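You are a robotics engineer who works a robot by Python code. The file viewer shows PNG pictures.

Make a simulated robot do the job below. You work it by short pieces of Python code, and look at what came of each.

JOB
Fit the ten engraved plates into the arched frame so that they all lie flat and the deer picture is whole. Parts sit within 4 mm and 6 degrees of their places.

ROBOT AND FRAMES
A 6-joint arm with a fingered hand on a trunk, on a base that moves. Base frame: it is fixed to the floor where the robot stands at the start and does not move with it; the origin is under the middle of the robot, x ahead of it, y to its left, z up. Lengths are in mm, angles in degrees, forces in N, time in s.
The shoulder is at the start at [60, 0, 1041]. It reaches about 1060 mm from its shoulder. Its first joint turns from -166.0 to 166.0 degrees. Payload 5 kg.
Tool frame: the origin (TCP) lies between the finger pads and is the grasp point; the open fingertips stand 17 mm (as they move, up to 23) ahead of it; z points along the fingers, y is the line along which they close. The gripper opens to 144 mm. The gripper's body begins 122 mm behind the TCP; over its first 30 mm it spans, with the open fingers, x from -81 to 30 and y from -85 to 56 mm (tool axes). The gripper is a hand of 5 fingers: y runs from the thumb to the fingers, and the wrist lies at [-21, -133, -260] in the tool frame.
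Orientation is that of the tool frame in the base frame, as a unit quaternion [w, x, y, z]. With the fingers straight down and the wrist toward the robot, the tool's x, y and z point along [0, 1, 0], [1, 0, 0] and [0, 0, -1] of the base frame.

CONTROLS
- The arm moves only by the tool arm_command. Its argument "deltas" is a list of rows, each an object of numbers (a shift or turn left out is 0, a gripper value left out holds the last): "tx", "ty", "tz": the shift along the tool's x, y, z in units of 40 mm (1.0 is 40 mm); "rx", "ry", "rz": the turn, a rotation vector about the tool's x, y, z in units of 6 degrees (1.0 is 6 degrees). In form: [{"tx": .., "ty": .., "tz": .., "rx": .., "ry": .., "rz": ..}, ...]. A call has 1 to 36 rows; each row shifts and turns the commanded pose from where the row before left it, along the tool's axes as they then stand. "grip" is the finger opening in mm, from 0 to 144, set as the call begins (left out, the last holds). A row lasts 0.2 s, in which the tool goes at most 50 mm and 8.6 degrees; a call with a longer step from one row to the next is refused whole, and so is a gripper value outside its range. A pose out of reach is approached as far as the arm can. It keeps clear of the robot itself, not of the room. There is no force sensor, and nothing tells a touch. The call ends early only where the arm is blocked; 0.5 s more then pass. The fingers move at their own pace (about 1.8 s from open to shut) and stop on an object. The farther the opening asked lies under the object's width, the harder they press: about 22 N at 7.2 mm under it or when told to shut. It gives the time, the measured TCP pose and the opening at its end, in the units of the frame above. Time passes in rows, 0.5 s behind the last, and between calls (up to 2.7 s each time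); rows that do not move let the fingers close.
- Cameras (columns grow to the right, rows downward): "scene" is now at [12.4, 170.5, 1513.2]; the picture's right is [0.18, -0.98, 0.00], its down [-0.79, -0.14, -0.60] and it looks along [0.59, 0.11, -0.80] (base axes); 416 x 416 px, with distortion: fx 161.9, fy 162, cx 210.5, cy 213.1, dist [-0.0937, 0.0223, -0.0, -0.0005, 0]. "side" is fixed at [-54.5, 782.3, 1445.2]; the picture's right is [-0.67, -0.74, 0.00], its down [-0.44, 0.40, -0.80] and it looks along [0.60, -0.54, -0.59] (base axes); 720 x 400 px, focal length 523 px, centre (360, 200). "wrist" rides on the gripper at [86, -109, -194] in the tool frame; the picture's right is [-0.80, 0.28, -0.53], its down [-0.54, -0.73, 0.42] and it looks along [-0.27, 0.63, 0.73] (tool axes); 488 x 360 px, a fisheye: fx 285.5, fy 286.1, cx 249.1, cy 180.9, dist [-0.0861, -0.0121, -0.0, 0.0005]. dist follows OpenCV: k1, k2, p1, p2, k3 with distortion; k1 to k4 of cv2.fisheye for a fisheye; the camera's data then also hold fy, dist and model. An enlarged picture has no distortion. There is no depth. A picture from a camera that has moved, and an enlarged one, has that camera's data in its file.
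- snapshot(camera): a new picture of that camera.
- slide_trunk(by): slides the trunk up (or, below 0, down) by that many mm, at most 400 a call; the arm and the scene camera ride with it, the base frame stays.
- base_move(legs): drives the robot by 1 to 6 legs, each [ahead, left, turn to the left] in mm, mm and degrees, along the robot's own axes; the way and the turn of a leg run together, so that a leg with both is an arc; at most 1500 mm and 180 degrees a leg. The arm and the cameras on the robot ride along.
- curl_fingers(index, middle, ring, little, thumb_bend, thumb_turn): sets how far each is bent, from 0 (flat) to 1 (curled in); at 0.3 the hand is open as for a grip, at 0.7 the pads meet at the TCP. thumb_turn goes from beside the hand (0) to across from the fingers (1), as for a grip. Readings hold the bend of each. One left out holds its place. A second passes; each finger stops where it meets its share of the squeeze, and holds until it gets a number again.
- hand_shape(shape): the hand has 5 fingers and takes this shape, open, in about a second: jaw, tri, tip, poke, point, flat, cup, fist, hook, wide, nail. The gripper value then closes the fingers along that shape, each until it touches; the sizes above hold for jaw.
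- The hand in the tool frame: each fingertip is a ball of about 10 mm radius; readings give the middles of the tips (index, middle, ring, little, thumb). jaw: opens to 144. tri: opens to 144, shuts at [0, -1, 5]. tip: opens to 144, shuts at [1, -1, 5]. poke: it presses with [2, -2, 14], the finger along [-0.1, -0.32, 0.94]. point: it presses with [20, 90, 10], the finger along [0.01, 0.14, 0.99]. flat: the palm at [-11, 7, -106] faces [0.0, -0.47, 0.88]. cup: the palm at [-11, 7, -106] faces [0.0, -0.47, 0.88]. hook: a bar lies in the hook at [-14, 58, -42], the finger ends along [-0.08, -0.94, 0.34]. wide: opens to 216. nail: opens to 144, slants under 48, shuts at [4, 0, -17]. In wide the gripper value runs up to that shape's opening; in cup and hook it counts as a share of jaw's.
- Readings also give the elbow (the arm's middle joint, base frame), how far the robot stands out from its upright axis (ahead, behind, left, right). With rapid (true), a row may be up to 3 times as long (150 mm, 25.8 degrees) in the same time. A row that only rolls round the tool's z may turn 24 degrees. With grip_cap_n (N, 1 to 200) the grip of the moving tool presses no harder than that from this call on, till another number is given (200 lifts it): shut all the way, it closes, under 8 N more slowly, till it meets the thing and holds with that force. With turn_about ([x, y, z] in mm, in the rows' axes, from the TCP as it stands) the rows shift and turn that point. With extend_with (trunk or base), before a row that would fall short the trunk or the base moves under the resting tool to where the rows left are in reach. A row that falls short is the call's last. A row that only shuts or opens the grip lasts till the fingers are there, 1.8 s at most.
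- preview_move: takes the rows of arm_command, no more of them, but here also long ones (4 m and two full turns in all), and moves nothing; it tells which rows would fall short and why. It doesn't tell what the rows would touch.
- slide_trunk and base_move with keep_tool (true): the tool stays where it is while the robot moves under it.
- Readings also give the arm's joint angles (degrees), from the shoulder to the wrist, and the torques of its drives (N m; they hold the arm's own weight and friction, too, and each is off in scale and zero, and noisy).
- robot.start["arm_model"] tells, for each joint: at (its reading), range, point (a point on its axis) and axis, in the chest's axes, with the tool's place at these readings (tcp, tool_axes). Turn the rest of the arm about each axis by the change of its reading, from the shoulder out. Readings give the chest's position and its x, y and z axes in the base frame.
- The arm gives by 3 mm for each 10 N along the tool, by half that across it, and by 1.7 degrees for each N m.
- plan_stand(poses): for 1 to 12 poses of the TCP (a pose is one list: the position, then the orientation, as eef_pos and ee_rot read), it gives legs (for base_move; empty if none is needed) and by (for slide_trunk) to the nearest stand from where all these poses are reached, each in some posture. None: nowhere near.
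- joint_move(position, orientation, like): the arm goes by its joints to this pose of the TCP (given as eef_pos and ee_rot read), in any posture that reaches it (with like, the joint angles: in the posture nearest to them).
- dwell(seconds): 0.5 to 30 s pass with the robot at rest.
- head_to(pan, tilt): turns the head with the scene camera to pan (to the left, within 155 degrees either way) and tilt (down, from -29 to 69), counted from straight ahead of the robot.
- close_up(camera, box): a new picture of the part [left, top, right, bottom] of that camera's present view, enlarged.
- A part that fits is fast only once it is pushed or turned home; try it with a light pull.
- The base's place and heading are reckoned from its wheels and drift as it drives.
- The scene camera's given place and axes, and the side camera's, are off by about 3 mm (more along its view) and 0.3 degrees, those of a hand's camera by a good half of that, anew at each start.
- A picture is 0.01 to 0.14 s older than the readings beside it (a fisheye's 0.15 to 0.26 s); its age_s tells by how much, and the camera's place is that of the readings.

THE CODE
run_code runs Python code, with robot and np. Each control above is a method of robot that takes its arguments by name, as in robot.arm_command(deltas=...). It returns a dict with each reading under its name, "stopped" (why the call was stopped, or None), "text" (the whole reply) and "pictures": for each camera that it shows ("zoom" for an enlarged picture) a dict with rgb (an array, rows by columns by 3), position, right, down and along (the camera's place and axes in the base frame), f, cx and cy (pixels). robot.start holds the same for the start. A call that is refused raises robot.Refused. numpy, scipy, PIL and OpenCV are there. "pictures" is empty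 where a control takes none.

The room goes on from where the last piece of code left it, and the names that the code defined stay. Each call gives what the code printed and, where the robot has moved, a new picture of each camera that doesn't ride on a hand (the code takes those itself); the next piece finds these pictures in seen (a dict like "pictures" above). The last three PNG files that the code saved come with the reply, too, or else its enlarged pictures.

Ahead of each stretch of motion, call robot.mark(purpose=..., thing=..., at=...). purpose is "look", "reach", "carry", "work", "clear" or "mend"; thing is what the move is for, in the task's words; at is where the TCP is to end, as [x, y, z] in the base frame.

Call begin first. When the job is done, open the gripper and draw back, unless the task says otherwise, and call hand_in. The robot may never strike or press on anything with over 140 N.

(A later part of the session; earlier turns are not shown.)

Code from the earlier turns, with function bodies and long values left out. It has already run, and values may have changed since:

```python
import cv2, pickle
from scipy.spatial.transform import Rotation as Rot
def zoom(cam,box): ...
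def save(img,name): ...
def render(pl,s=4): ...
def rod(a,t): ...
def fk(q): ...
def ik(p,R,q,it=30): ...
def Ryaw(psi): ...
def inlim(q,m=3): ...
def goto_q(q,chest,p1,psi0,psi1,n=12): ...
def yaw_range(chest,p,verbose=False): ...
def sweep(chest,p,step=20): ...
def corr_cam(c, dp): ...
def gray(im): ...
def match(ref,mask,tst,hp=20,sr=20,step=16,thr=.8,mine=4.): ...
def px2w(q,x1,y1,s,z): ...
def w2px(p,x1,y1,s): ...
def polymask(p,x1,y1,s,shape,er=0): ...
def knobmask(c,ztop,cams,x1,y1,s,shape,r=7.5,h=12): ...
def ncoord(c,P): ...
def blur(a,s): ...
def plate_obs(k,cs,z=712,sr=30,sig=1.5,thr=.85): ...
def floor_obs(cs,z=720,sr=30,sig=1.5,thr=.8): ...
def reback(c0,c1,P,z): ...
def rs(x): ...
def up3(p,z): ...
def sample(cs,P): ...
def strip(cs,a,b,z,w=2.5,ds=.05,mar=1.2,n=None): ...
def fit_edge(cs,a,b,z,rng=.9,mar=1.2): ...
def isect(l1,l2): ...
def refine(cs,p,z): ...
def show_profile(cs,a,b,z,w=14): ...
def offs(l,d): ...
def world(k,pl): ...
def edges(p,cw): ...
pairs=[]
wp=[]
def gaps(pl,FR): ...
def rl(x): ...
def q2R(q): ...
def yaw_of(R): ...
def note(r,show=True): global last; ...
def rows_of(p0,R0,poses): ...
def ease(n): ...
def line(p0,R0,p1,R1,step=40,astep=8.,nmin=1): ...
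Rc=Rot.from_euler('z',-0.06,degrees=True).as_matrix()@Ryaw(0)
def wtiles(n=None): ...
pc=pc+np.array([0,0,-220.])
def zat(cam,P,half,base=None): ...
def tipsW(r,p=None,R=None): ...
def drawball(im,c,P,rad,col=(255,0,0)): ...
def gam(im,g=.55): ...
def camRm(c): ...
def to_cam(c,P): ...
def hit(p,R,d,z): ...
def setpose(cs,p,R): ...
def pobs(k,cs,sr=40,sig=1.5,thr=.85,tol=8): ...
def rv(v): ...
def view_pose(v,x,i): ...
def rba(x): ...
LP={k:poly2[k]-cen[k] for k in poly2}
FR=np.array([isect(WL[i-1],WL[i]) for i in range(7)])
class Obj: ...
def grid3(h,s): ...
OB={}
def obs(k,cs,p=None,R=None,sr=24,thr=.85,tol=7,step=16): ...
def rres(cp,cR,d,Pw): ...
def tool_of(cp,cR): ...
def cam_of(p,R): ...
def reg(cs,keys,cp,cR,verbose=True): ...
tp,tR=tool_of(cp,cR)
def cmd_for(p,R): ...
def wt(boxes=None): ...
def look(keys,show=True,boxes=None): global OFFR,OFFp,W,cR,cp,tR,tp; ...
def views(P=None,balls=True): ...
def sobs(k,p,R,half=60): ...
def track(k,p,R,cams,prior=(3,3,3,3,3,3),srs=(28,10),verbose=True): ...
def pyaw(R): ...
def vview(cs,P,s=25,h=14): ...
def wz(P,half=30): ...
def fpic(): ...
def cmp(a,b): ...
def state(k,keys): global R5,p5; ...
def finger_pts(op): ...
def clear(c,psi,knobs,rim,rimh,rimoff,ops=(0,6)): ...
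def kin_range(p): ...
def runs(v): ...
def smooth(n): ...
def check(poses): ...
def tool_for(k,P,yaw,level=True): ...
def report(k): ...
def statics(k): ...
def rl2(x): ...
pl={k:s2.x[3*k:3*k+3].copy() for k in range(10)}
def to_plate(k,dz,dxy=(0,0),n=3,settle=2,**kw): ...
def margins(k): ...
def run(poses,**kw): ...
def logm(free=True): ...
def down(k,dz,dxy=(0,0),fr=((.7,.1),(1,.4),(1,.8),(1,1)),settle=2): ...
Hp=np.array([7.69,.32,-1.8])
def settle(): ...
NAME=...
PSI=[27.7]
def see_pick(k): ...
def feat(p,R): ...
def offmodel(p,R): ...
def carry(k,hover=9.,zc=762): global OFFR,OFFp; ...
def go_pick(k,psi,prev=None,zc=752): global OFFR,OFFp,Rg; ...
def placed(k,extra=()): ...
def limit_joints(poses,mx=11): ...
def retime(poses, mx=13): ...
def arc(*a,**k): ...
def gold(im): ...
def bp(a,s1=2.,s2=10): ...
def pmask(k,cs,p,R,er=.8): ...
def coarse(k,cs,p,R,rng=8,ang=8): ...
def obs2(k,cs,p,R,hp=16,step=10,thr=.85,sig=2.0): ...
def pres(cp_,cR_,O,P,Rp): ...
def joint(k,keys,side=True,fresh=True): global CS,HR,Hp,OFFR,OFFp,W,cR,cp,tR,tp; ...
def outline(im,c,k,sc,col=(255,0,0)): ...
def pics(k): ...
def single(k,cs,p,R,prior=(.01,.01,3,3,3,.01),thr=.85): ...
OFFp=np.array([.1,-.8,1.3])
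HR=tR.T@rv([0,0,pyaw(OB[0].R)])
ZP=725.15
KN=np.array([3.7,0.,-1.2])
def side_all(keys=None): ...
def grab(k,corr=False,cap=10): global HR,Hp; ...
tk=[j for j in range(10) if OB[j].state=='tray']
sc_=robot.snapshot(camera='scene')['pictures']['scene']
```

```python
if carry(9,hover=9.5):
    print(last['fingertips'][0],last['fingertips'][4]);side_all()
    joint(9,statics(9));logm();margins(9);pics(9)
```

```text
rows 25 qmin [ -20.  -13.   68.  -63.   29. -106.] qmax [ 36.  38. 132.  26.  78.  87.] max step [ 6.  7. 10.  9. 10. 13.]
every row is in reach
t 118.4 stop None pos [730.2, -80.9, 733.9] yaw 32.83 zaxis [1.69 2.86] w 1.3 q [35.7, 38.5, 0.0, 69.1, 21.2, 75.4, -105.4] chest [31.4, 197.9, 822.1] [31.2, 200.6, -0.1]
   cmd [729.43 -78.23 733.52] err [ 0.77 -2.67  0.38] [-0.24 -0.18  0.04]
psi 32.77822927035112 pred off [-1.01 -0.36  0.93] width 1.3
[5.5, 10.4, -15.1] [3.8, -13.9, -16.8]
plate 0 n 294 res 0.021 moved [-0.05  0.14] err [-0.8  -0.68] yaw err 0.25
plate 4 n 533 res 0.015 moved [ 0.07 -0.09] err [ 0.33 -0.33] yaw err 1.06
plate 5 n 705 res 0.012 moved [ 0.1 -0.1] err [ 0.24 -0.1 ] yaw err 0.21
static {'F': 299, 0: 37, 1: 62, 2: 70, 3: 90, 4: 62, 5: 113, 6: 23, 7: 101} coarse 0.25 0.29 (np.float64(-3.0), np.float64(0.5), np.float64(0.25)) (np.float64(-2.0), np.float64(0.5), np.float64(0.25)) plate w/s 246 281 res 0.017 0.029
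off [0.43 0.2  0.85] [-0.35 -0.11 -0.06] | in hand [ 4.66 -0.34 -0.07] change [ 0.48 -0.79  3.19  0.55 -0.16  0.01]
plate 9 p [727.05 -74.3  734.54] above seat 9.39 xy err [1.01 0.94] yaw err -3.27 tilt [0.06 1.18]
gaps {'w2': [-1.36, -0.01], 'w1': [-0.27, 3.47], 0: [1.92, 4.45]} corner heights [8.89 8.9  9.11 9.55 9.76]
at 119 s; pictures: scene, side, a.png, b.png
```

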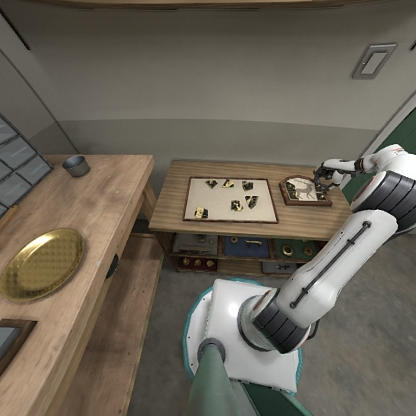

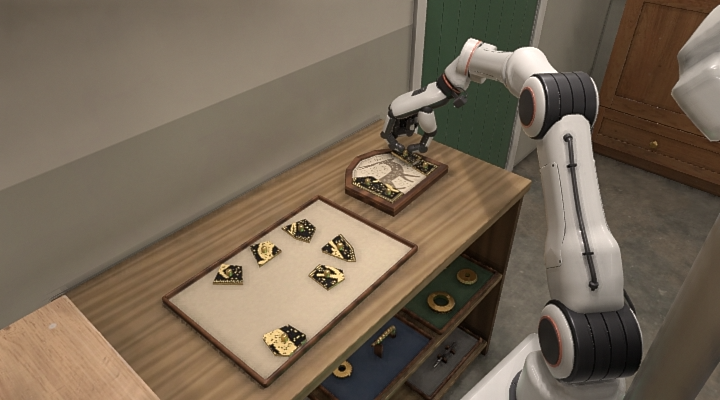

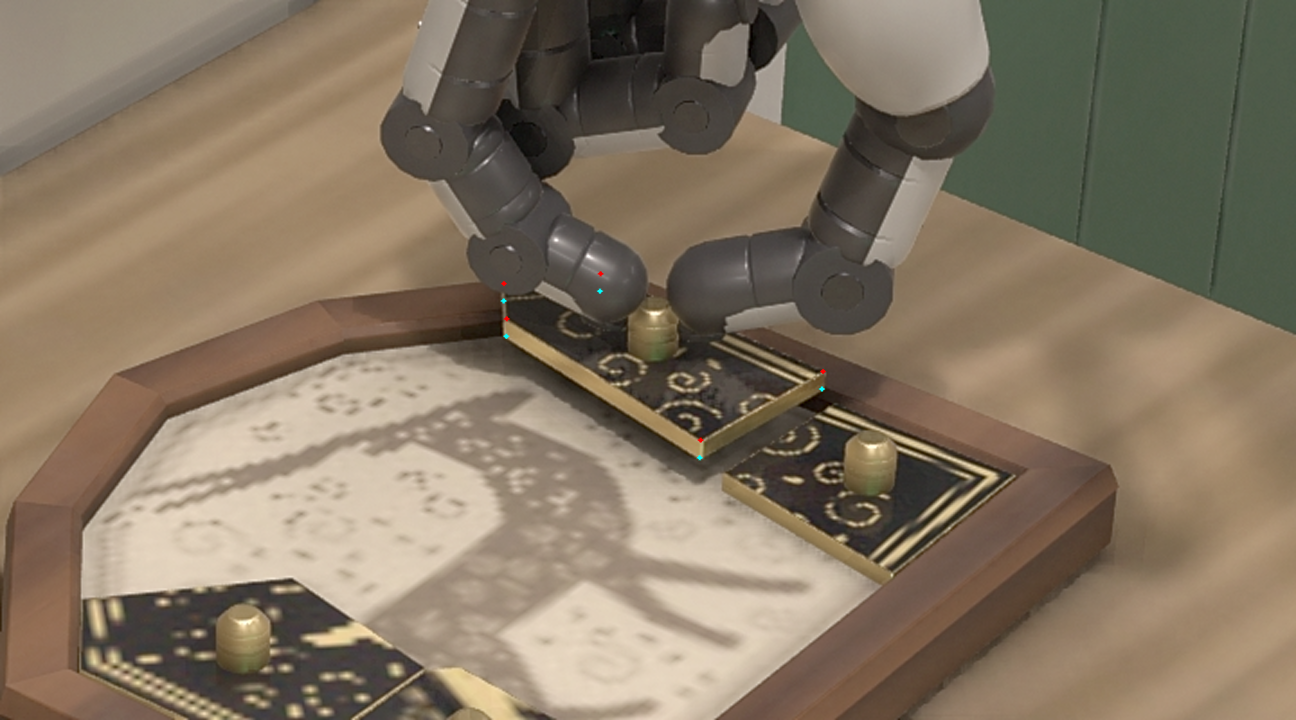

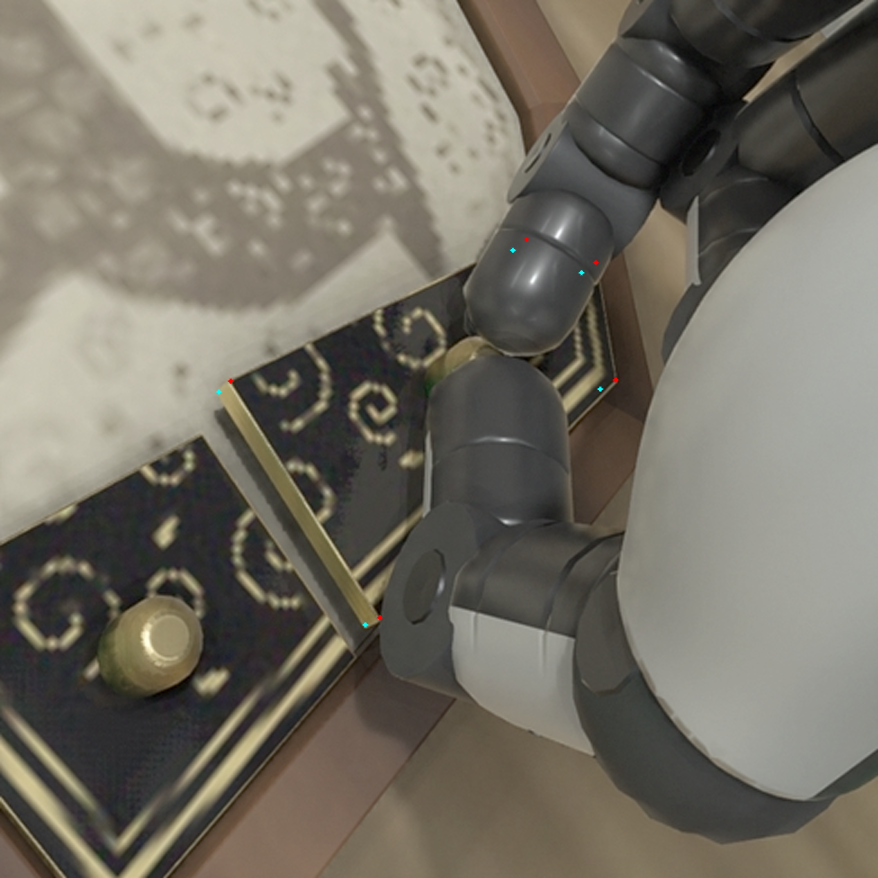

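```python
import inspect
print(pc, yaw_of(Rc), PSI, Hp)
for k in range(10): print(k, OB[k].state, np.round(OB[k].p,1))
margins(9)
```

```text
[729.43 -78.23 733.52] 32.77822927035692 [np.float64(32.77822927035112)] [ 4.66 -0.34 -0.07]
0 placed [662.4 -80.5 725.1]
1 tray [668.8 479.5 714.3]
2 tray [679.4 390.8 714.3]
3 tray [685.  292.6 714.3]
4 placed [644.7  67.  725.1]
5 placed [707.   76.5 725.1]
6 tray [538.4 338.  714.3]
7 tray [582.5 267.8 714.3]
8 tray [466.4 490.5 714.3]
9 held [727.1 -74.3 734.5]
gaps {'w2': [-1.36, -0.01], 'w1': [-0.27, 3.47], 0: [1.92, 4.45]} corner heights [8.89 8.9  9.11 9.55 9.76]
at 119 s; pictures: none, as the robot has not moved
```

```python
robot.mark(purpose='carry',thing=NAME[9],at=[float(v) for v in pc-[1.3,.7,9.4]])
down(9,0,dxy=np.array((-0.3,0.2)),fr=((.6,.1),(1,.35),(1,.65),(1,.9),(1,1)),settle=0); settle()
joint(9,statics(9)); margins(9); print(last['width'])
```

```text
t 120.2 stop None pos [729.3, -80.6, 725.0] yaw 35.76 zaxis [1.01 4.24] w 1.3 q [36.3, 41.2, 0.0, 66.3, 20.3, 79.7, -109.2] chest [31.4, 197.9, 822.1] [31.2, 200.6, -0.1]
   cmd [728.33 -78.8  724.05] err [ 0.97 -1.8   0.95] [-0.13  0.35 -0.22]
static {'F': 291, 0: 38, 1: 60, 2: 70, 3: 90, 4: 61, 5: 111, 6: 65, 7: 101} coarse 0.26 0.30 (np.float64(0.0), np.float64(0.0), np.float64(0.0)) (np.float64(0.0), np.float64(0.0), np.float64(0.0)) plate w/s 250 288 res 0.017 0.028
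off [-0.63  0.15  0.8 ] [-0.16  0.25 -0.12] | in hand [ 4.66 -0.23 -0.07] change [-0.26 -0.26 -0.05 -0.    0.1   0.  ]
plate 9 p [724.77 -75.03 725.12] above seat -0.03 xy err [-1.28  0.21] yaw err -0.04 tilt [ 0.   -0.13]
gaps {'w2': [1.89, 1.88], 'w1': [1.18, 1.12], 0: [0.76, 0.9]} corner heights [-0.11 -0.11 -0.14 -0.18 -0.21]
1.3
at 121 s; pictures: scene, side, 1041_zoom.png, 1042_zoom.png, 1043_zoom.png
```

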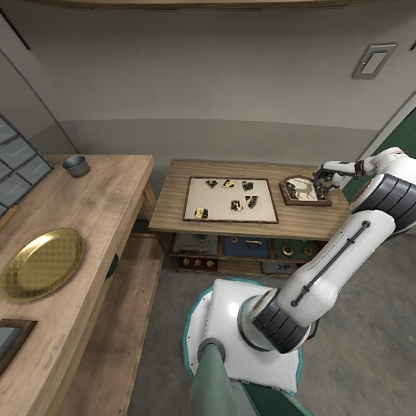

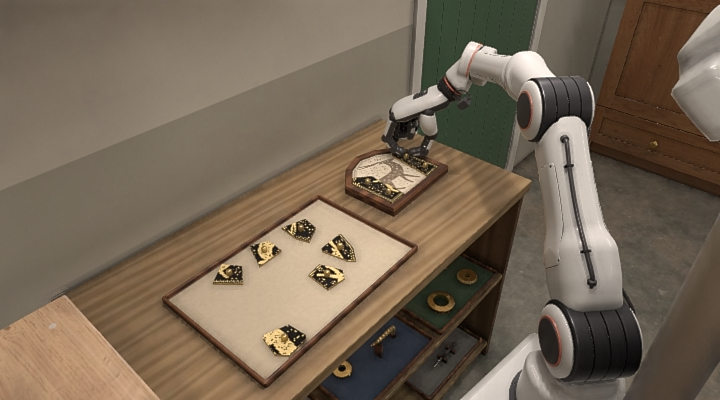

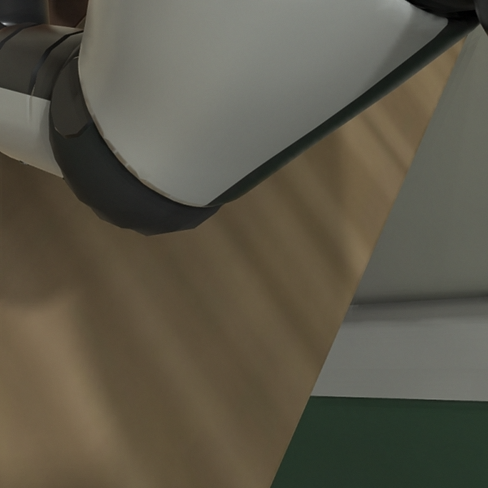

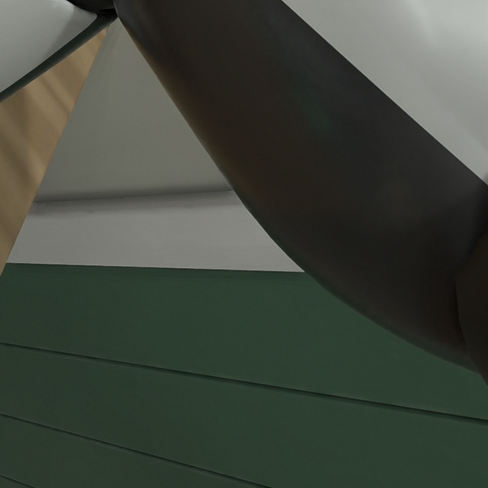

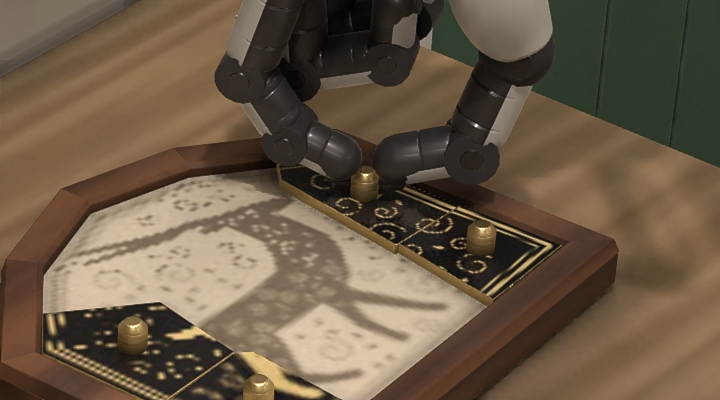

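```python
FE=edges(FR,1)
for j,(c,d,n) in enumerate(FE): print(j,np.round(c,1),np.round(d,1),np.round(n,2))
print(wp); print(pairs)
for k in range(10): print(k,np.round(pl[k],1),len(LP[k]))
import matplotlib
```

```text
0 [610.3  87.9] [ 641.9 -108.1] [-0.99 -0.16]
1 [ 641.9 -108.1] [759.5 -89.1] [ 0.16 -0.99]
2 [759.5 -89.1] [790.9 -33.4] [ 0.87 -0.49]
3 [790.9 -33.4] [797.7  18. ] [ 0.99 -0.13]
4 [797.7  18. ] [775.1  64.7] [0.9  0.44]
5 [775.1  64.7] [728.1 107. ] [0.67 0.74]
6 [728.1 107. ] [610.3  87.9] [-0.16  0.99]
[(0, 3, 0), (1, 2, 0), (3, 3, 5), (3, 4, 4), (4, 0, 0), (4, 1, 6), (5, 3, 6), (5, 4, 5), (6, 0, 0), (7, 1, 4), (7, 2, 3), (7, 3, 2), (9, 2, 2), (9, 3, 1), (0, 2, 1)]
[(0, 0, 6, 4), (0, 1, 9, 4), (1, 0, 8, 5), (1, 1, 6, 1), (1, 3, 4, 4), (2, 0, 6, 3), (2, 1, 8, 3), (2, 2, 7, 5), (2, 3, 9, 0), (3, 0, 7, 0), (3, 1, 8, 1), (3, 2, 5, 0), (4, 2, 5, 2), (4, 3, 8, 6), (5, 1, 8, 0), (6, 2, 8, 4), (7, 4, 9, 1), (7, 6, 8, 2)]
0 [104.6 663.2 -79.8] 4
1 [ 52.4 646.4  15.8] 4
2 [-164.9  721.   -33.4] 4
3 [-67.2 756.4  42.9] 5
4 [-120.3  644.4   67.3] 5
5 [ -7.  706.8  76.6] 5
6 [174.  662.7 -31.5] 5
7 [ 93.5 768.6 -16.6] 7
8 [ 98.7 702.   19.2] 7
9 [ 98.9 726.  -75.2] 5
Traceback (most recent call last):
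  File "code73", line 5, in <module>
    import matplotlib
ModuleNotFoundError: No module named 'matplotlib'
at 121 s; pictures: none, as the robot has not moved
```

```python
robot.mark(purpose='work',thing=NAME[9]+' home',at=[float(v) for v in pc+[1.6,-.8,0]])
HR=tR.T@rv([0,0,pyaw(OB[9].R)])
p1=pc+np.array([1.6,-.8,0]); run([(p1,Rc)]); settle()
joint(9,statics(9)); margins(9); print(last['width'])
```

```text
t 121.2 stop None pos [729.6, -80.3, 723.9] yaw 35.76 zaxis [1.01 4.24] w 1.3 q [36.3, 41.5, 0.0, 65.8, 20.1, 79.9, -109.1] chest [31.3, 197.9, 822.1] [31.1, 200.6, -0.1]
   cmd [729.93 -79.6  724.05] err [-0.33 -0.7  -0.15] [-0.13  0.35 -0.22]
static {'F': 294, 0: 38, 1: 60, 2: 70, 3: 90, 4: 61, 5: 110, 6: 65, 7: 101} coarse 0.26 0.31 (np.float64(0.0), np.float64(0.0), np.float64(0.0)) (np.float64(0.0), np.float64(0.0), np.float64(0.0)) plate w/s 248 292 res 0.016 0.030
off [-1.17  0.06  0.79] [-0.17  0.27 -0.1 ] | in hand [ 4.69 -0.34 -0.07] change [-0.11  0.15  0.01  0.04 -0.11 -0.01]
plate 9 p [725.72 -75.95 725.12] above seat -0.03 xy err [-0.32 -0.71] yaw err -0.03 tilt [ 0.02 -0.18]
gaps {'w2': [0.61, 0.6], 'w1': [0.12, 0.05], 0: [1.65, 1.78]} corner heights [-0.09 -0.11 -0.15 -0.21 -0.22]
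1.4
at 122 s; pictures: scene, side, 1061_zoom.png, 1062_zoom.png, 1063_zoom.png
```

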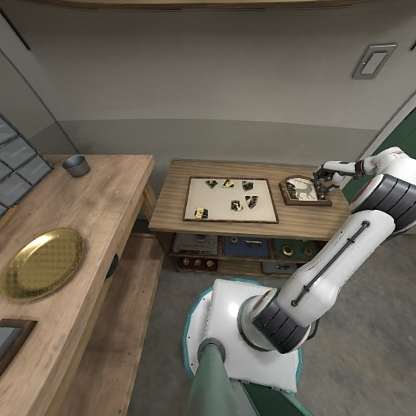

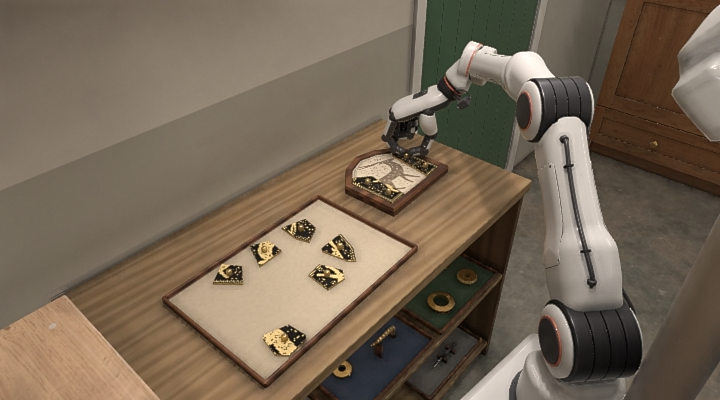

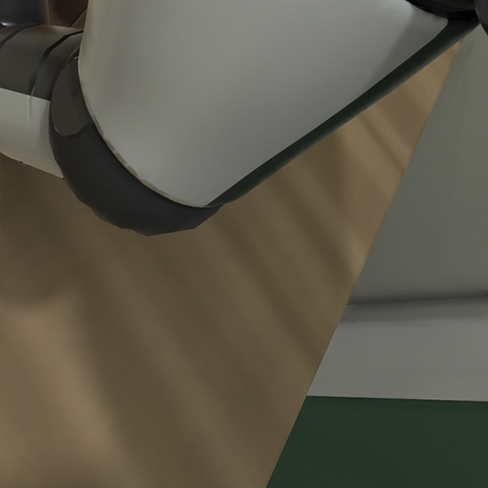

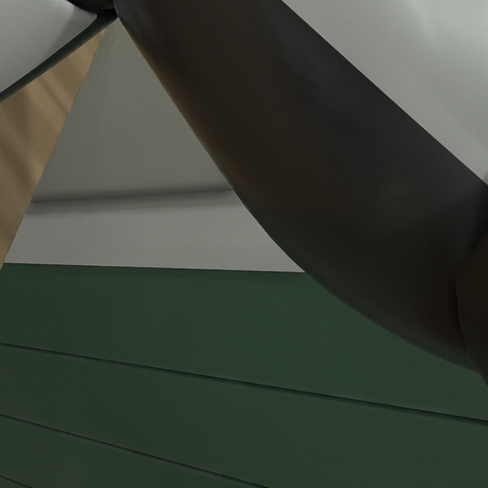

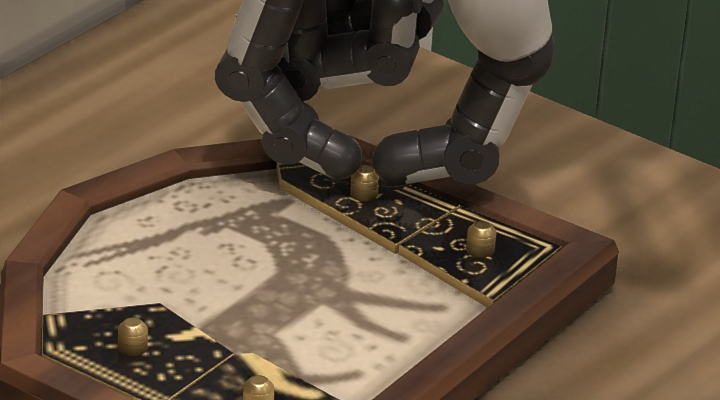

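```python
PSI[0]=yaw_of(Rc)
ok=go_pick(1,-20,prev=9)
if ok:
    OB[9].state='placed'; side_all(); e=see_pick(1)
    from PIL import Image
    pics(1)
```

```text
rows 25 qmin [ -35.    8.   65.  -57.   27. -109.] qmax [ 36.  41. 111.  29.  81.  67.] max step [ 5.  5.  8. 10.  8. 13.]
every row is in reach
t 123.2 stop None pos [730.0, -80.5, 723.7] yaw 35.76 zaxis [1.01 4.24] w 20.1 q [36.3, 41.5, 0.0, 65.7, 20.1, 79.9, -109.1] chest [31.4, 197.8, 822.1] [31.2, 200.6, -0.1]
   cmd [729.93 -79.6  724.05] err [ 0.07 -0.9  -0.35] [-0.13  0.35 -0.22]
t 129.3 stop None pos [668.5, 476.1, 714.9] yaw -19.63 zaxis [-0.16  0.03] w 19.7 q [-33.9, 20.3, 0.0, 98.7, -56.7, 53.3, 65.9] chest [31.0, 200.0, 821.9] [31.2, 200.6, -0.1]
   cmd [669.24 477.39 713.46] err [-0.74 -1.29  1.44] [0.03 0.16 0.37]
pred off [-1.7  -1.39 -0.38]
plate 0 hidden
plate 4 n 533 res 0.014 moved [ 0.01 -0.  ] err [ 0.34 -0.34] yaw err 1.05
plate 5 n 372 res 0.012 moved [-0.01  0.03] err [ 0.23 -0.06] yaw err 0.21
plate 9 hidden
reg {1: 36, 6: 75, 7: 109} res 0.015 [-0.21  0.24  0.45 -0.18  0.07  1.96]
tool [667.49 475.91 715.18] off [-1.75 -1.48  1.72] [-0.21  0.24  0.45]
knob in tool [3.81 0.05 0.89] err [0.11 0.05 2.09] tool tilt [-0.24 -0.21]
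at 130 s; pictures: scene, side, a.png, b.png
```

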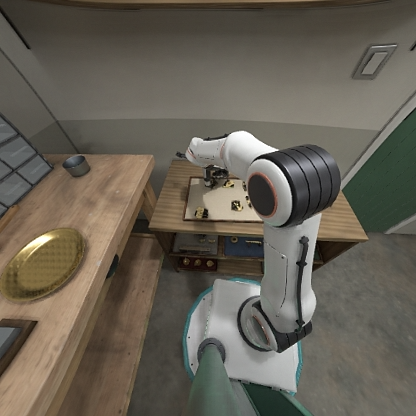

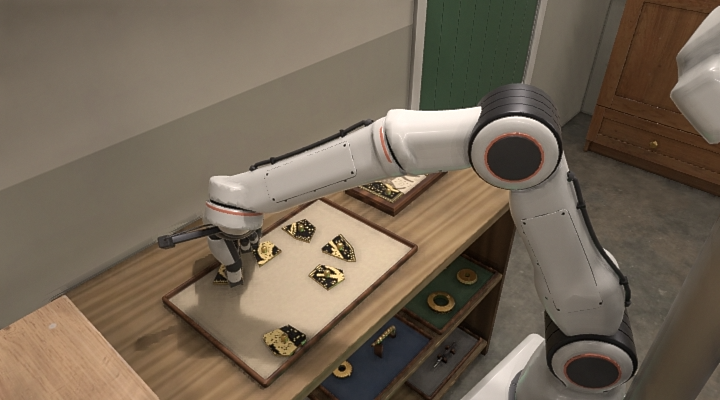

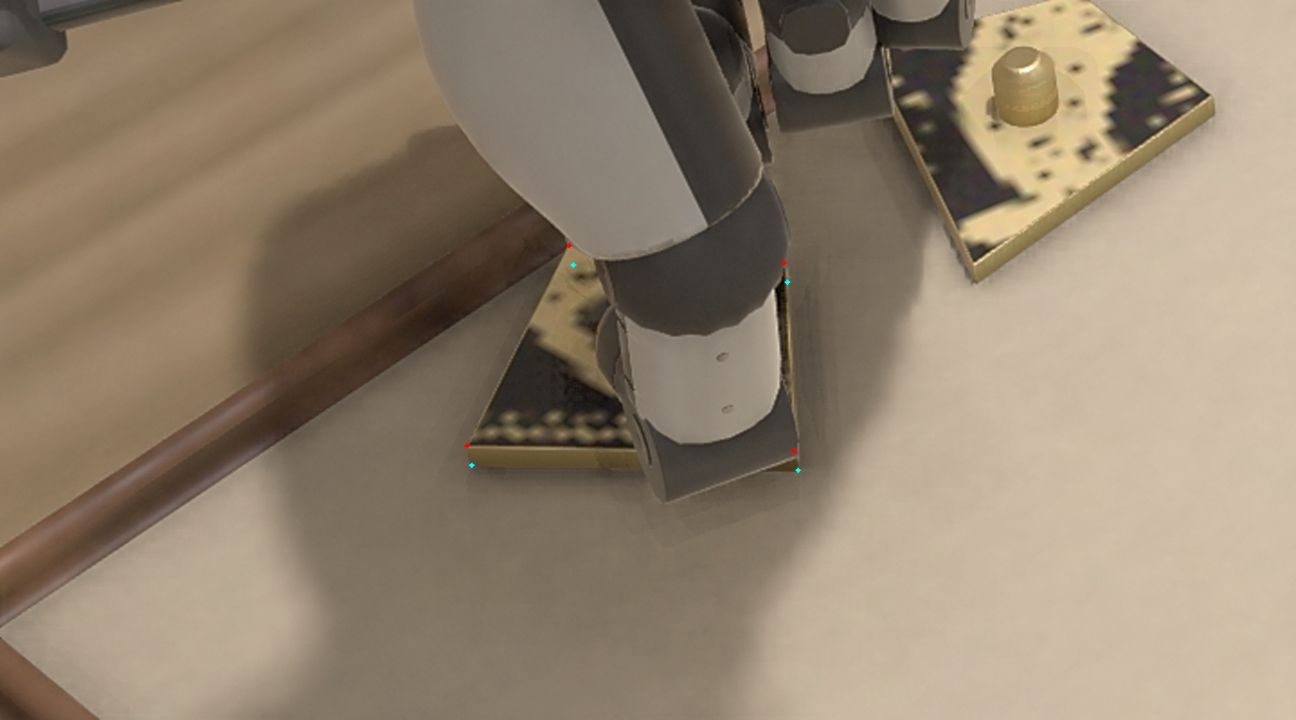

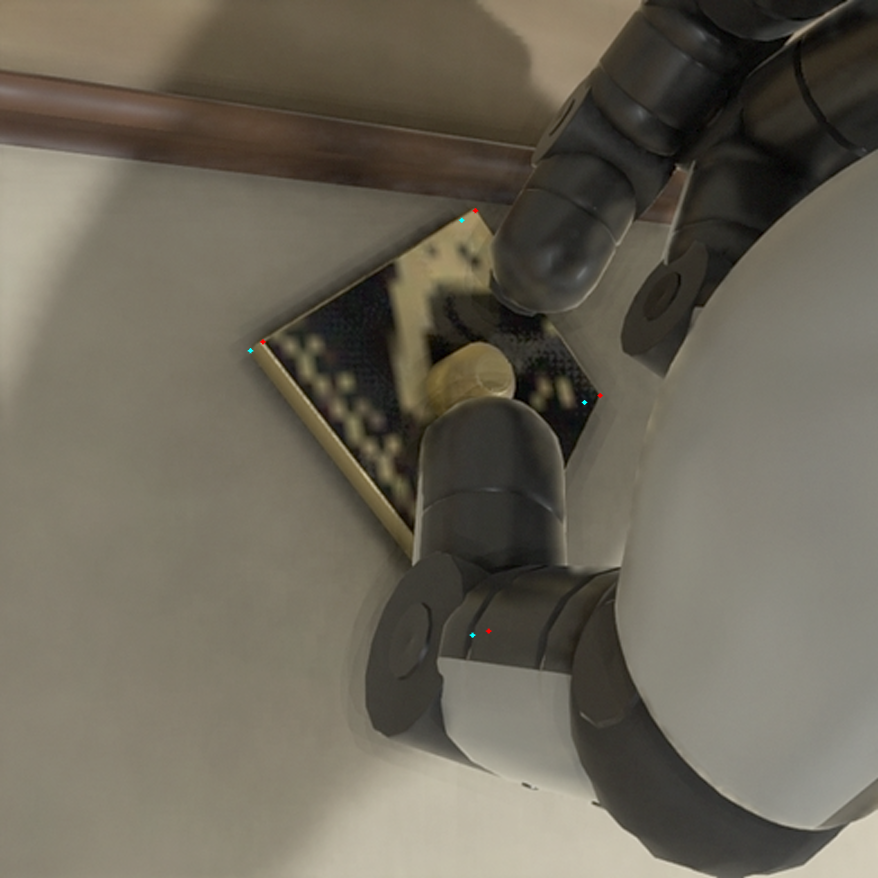

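```python
robot.mark(purpose='reach',thing='knob of the '+NAME[1],at=[float(v) for v in pc-[0,0,2.1]])
p1=pc+(OB[1].p-(tp+tR@KN)); run([(p1,Rc)]); settle(); OFFp=OFFp.copy()
e=see_pick(1)
if np.abs(e).max()<1.0:
    w=grab(1,corr=False,cap=10); print('width',w)
```

```text
t 130.4 stop None pos [669.2, 474.1, 712.6] yaw -19.63 zaxis [-0.25 -0.04] w 19.7 q [-33.9, 20.3, 0.0, 98.8, -56.8, 53.1, 66.2] chest [31.0, 200.0, 821.9] [31.2, 200.6, -0.1]
   cmd [669.31 477.47 711.37] err [-0.11 -3.37  1.23] [-0.04  0.25  0.37]
reg {1: 37, 6: 75, 7: 109} res 0.015 [-0.   -0.    0.   -0.24 -0.6   0.38]
tool [667.34 475.37 713.48] off [-1.97 -2.1   2.11] [-0.22  0.24  0.45]
knob in tool [ 4.35  0.   -0.81] err [0.65 0.   0.39] tool tilt [-0.24 -0.22]
t 133.2 stop None pos [669.2, 474.0, 712.6] yaw -19.63 zaxis [-0.25 -0.04] w 2.7 q [-33.9, 20.3, 0.0, 98.9, -56.8, 53.1, 66.2] chest [31.0, 200.0, 821.9] [31.2, 200.6, -0.1]
   cmd [669.31 477.47 711.37] err [-0.11 -3.47  1.23] [-0.04  0.25  0.37]
[5.3, 9.9, -15.4] [3.4, -15.3, -18.3]
width 2.7
at 133 s; pictures: scene, side, 1107_zoom.png, 1108_zoom.png, 1109_zoom.png
```

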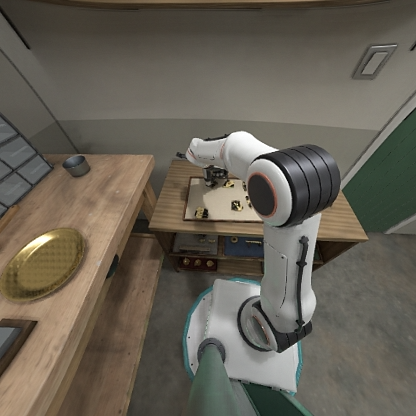

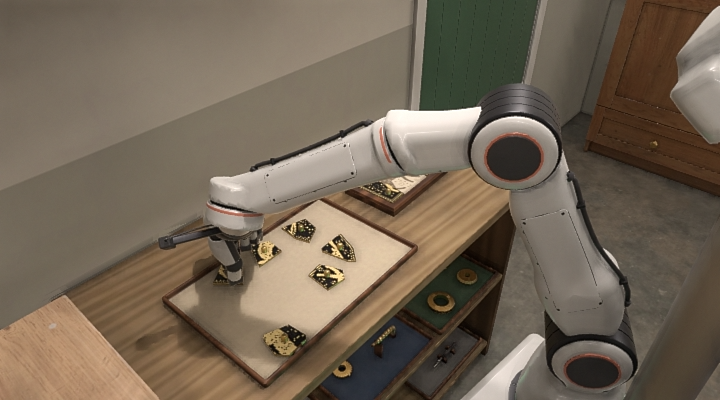

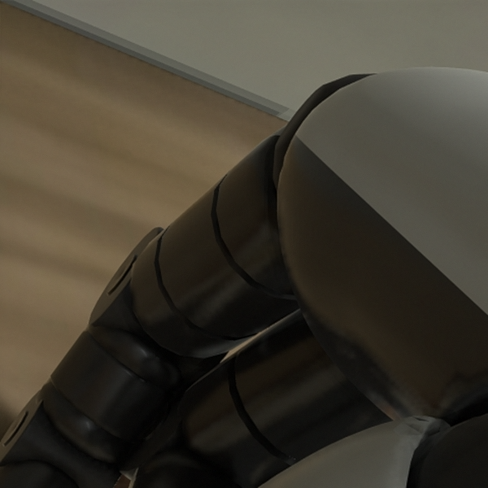

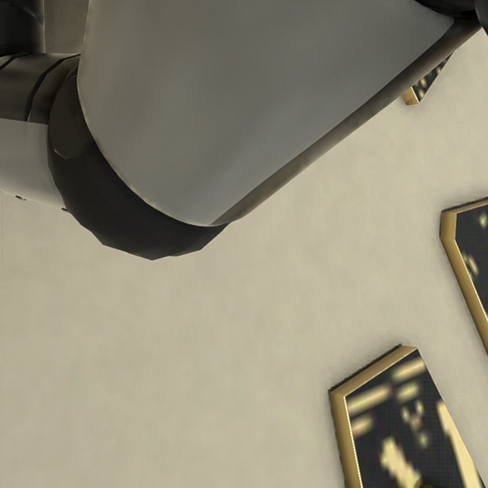

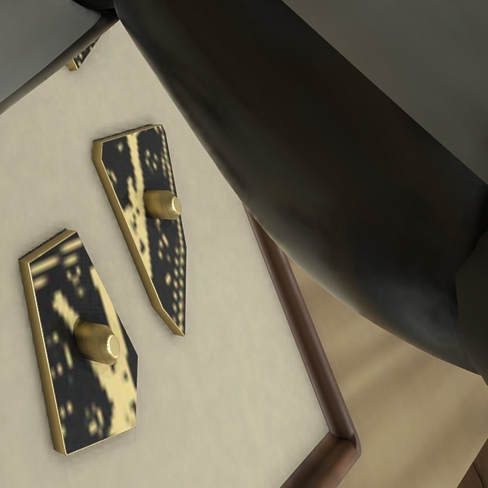

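```python
if carry(1,9.5):
    side_all([0,9,4,5]); joint(1,statics(1)); margins(1); pics(1)
```

```text
rows 24 qmin [ -34.    3.   97.  -57.   30. -104.] qmax [ 31.  20. 114.  25.  65.  66.] max step [ 5.  3.  4.  9.  6. 13.]
every row is in reach
t 138.9 stop None pos [648.7, 10.8, 732.8] yaw 32.61 zaxis [-0.02 -0.51] w 2.5 q [31.2, 18.5, 0.0, 98.4, 25.4, 62.0, -103.8] chest [32.4, 198.2, 821.7] [31.2, 200.6, -0.1]
   cmd [649.44  12.93 733.37] err [-0.74 -2.13 -0.57] [-0.19  0.05 -0.22]
psi 32.82912431251158 pred off [-0.69 -0.83  0.79] width 2.5
plate 0 n 123 res 0.027 moved [-0.11 -0.04] err [-0.91 -0.72] yaw err 0.00
plate 9 hidden
plate 4 n 530 res 0.023 moved [-0.    0.01] err [ 0.34 -0.32] yaw err 1.06
plate 5 n 705 res 0.013 moved [-0.01 -0.  ] err [ 0.22 -0.06] yaw err 0.21
static {2: 69, 3: 85, 4: 57, 5: 112, 6: 65, 7: 101, 8: 41} coarse 0.48 0.58 (np.float64(2.0), np.float64(-1.0), np.float64(0.0)) (np.float64(3.0), np.float64(-0.75), np.float64(0.25)) plate w/s 202 257 res 0.032 0.038
off [-1.89 -0.86  0.47] [-0.23 -0.09 -0.09] | in hand [ 4.15 -1.03 -0.55] change [ 1.31 -0.86 -1.37 -0.2  -1.03 -0.04]
plate 1 p [644.44  15.01 734.35] above seat 9.20 xy err [-1.94 -0.75] yaw err 1.27 tilt [0.54 1.67]
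gaps {'w0': [-0.6, -2.01], 4: [1.57, 1.68]} corner heights [ 8.08  9.24 10.25  8.67]
at 139 s; pictures: scene, side, a.png, b.png
```

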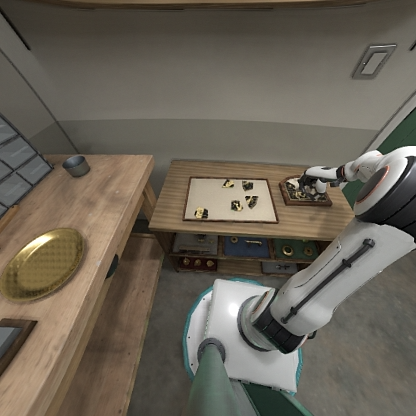

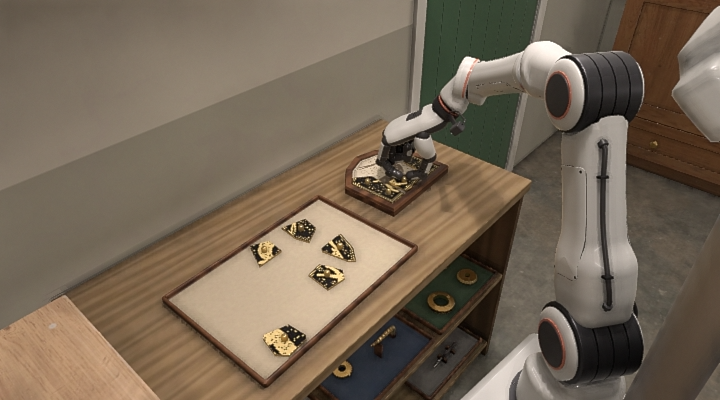

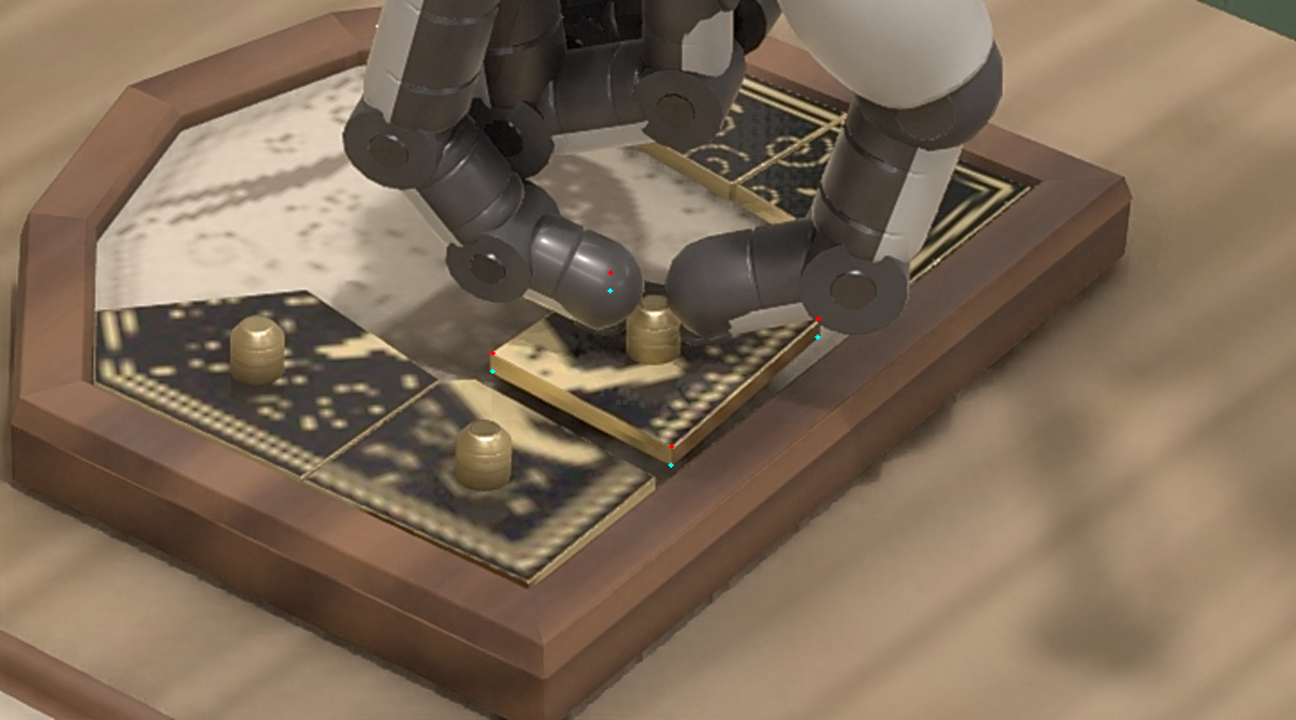

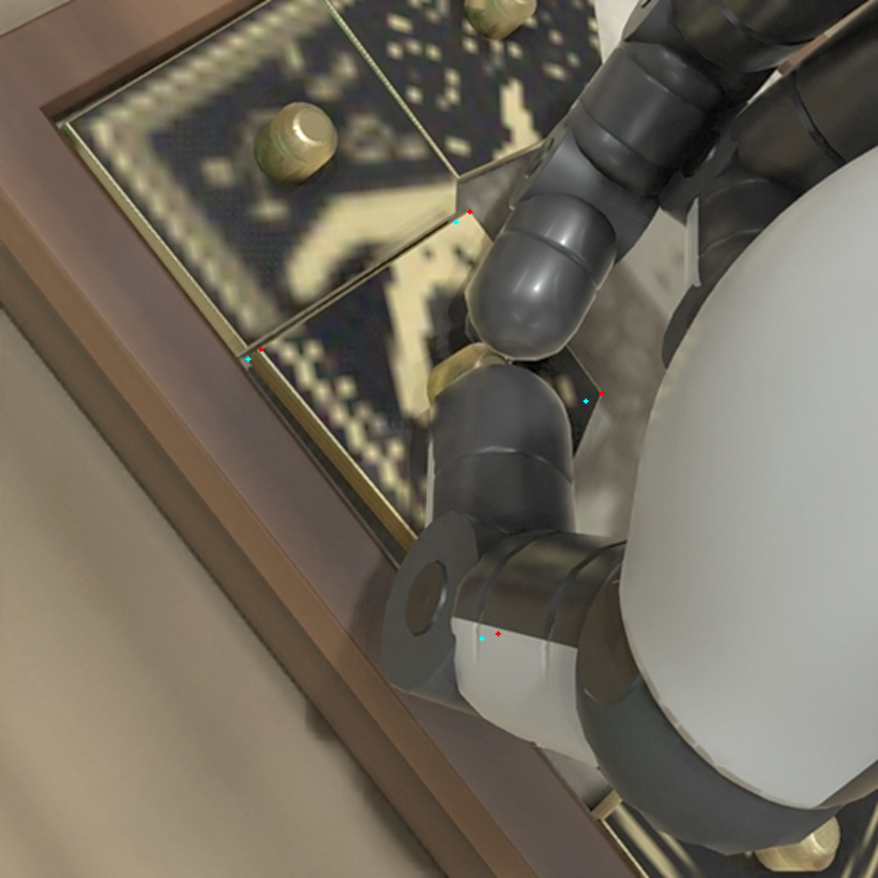

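```python
def seat(k,d0,d1,dz=0.,fr=((.7,.1),(1,.4),(1,.75),(1,1))):
    d0=np.array(d0,float);d1=np.array(d1,float)
    p1,R1=cmd_for(*tool_for(k,np.r_[pl[k][1:]+d0,ZP+dz],pl[k][0]))
    a0,a1=pc+Rc@Hp,p1+R1@Hp;rvv=Rot.from_matrix(R1@Rc.T).as_rotvec();ps=[]
    for s,u in fr:
        R=Rot.from_rotvec(rvv*s).as_matrix()@Rc;ps.append((a0+(a1-a0)*np.array([s,s,u])-R@Hp,R))
    dd=np.r_[d1-d0,0]
    if np.abs(dd).max()>0: ps+= [(p1+dd*.5,R1),(p1+dd,R1)]
    robot.mark(purpose='carry',thing=NAME[k],at=[float(v) for v in ps[-1][0]])
    run(ps);settle();PSI[0]=yaw_of(Rc)
seat(1,(1.0,-0.6),(-0.9,0.7))
side_all([0,4,5]);joint(1,statics(1)); margins(1); print(last['width'])
```

```text
t 141.0 stop None pos [650.3, 12.2, 724.0] yaw 31.84 zaxis [0.68 1.46] w 2.5 q [31.8, 19.6, 0.0, 98.8, 28.2, 61.7, -105.2] chest [32.4, 198.1, 821.7] [31.2, 200.6, -0.1]
   cmd [650.42  14.32 724.11] err [-0.12 -2.12 -0.11] [ 0.12 -0.1   0.29]
plate 0 n 134 res 0.023 moved [0.01 0.01] err [-0.9  -0.71] yaw err 0.05
plate 4 n 529 res 0.020 moved [-0.06  0.28] err [ 0.27 -0.04] yaw err 0.93
plate 5 n 705 res 0.014 moved [-0. -0.] err [ 0.22 -0.07] yaw err 0.21
static {0: 6, 2: 69, 3: 85, 4: 58, 5: 109, 6: 65, 7: 100, 8: 25} coarse 0.50 0.61 (np.float64(0.0), np.float64(-0.25), np.float64(0.0)) (np.float64(1.0), np.float64(0.0), np.float64(0.0)) plate w/s 202 260 res 0.035 0.038
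off [-0.57 -0.94  0.38] [ 0.03 -0.08  0.37] | in hand [ 4.09 -1.07 -0.63] change [ 0.1  -0.24 -0.42 -0.06 -0.04 -0.08]
plate 1 p [646.77  16.27 725.15] above seat -0.00 xy err [0.39 0.52] yaw err 0.88 tilt [-0.04 -0.  ]
gaps {'w0': [1.75, 0.75], 4: [0.48, 0.82]} corner heights [-0.11 -0.11 -0.14 -0.15]
2.5
at 141 s; pictures: scene, side, 1158_zoom.png, 1159_zoom.png, 1160_zoom.png
```

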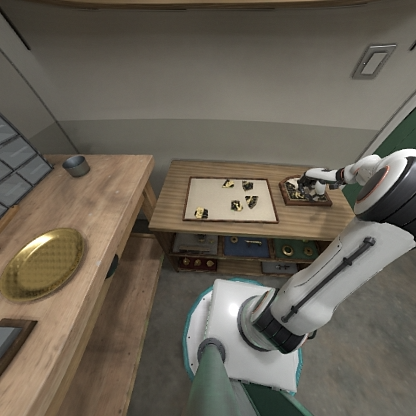

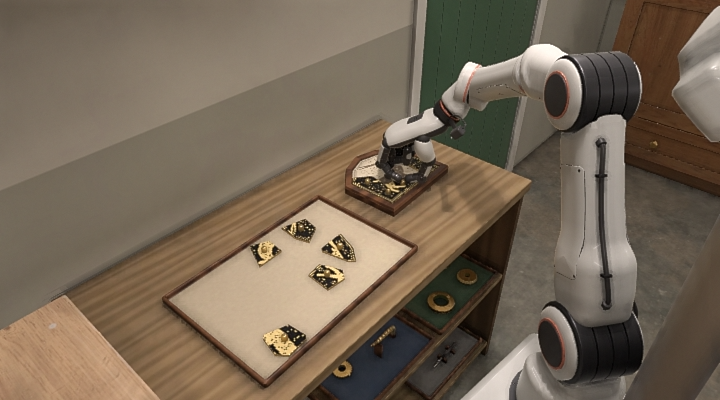

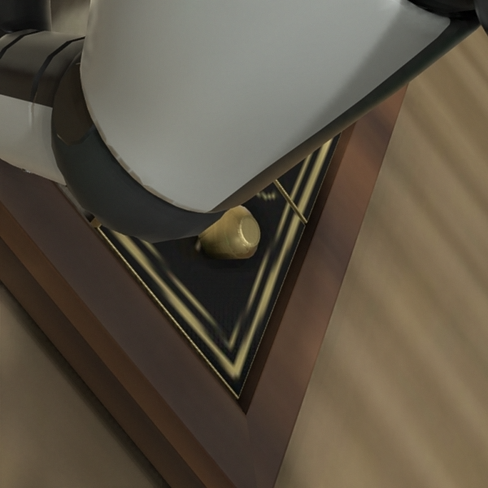

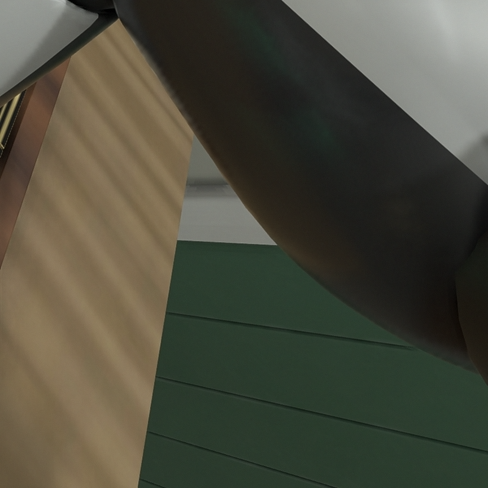

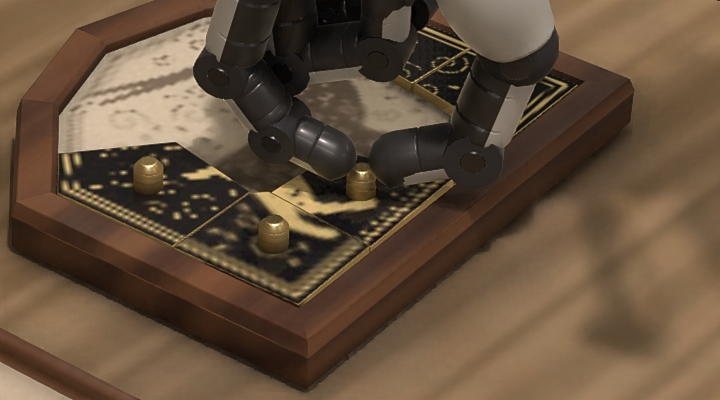

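```python
def nudge(k,d,dyaw=0.,dz=0.):
    R1=rv([0,0,dyaw])@Rc;p1=pc+Rc@Hp+np.r_[d,dz]-R1@Hp
    robot.mark(purpose='work',thing=NAME[k]+' home',at=[float(v) for v in p1])
    run([(p1,R1)]);settle();PSI[0]=yaw_of(Rc)
nudge(1,(-1.8,0.2),-1.0)
side_all([0,4,5]);joint(1,statics(1)); margins(1); print(last['width'])
```

```text
t 141.9 stop None pos [649.6, 11.2, 724.7] yaw 30.75 zaxis [0.49 1.56] w 2.5 q [31.9, 19.0, 0.0, 99.6, 28.6, 60.8, -104.3] chest [32.4, 198.2, 821.7] [31.2, 200.6, -0.1]
   cmd [648.57  14.47 724.11] err [ 1.03 -3.27  0.59] [0.24 0.11 0.21]
plate 0 n 151 res 0.030 moved [-0.01  0.  ] err [-0.9  -0.71] yaw err 0.08
plate 4 n 529 res 0.020 moved [-0.1   0.47] err [0.18 0.43] yaw err 0.47
plate 5 n 705 res 0.013 moved [-0. -0.] err [ 0.22 -0.07] yaw err 0.21
static {0: 6, 2: 69, 3: 85, 4: 57, 5: 111, 6: 65, 7: 100, 8: 10} coarse 0.48 0.61 (np.float64(0.0), np.float64(0.0), np.float64(0.0)) (np.float64(0.0), np.float64(0.0), np.float64(0.0)) plate w/s 204 262 res 0.033 0.035
off [-0.4  -0.99  0.37] [ 0.07 -0.    0.36] | in hand [ 4.09 -0.99 -0.63] change [-0.05 -0.07 -0.17  0.    0.07 -0.  ]
plate 1 p [645.21  16.47 725.15] above seat 0.00 xy err [-1.18  0.71] yaw err 0.03 tilt [-0.04  0.  ]
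gaps {'w0': [-0.23, -0.35], 4: [0.5, 1.2]} corner heights [-0.11 -0.11 -0.14 -0.15]
2.5
at 142 s; pictures: scene, side, 1181_zoom.png, 1182_zoom.png, 1183_zoom.png
```

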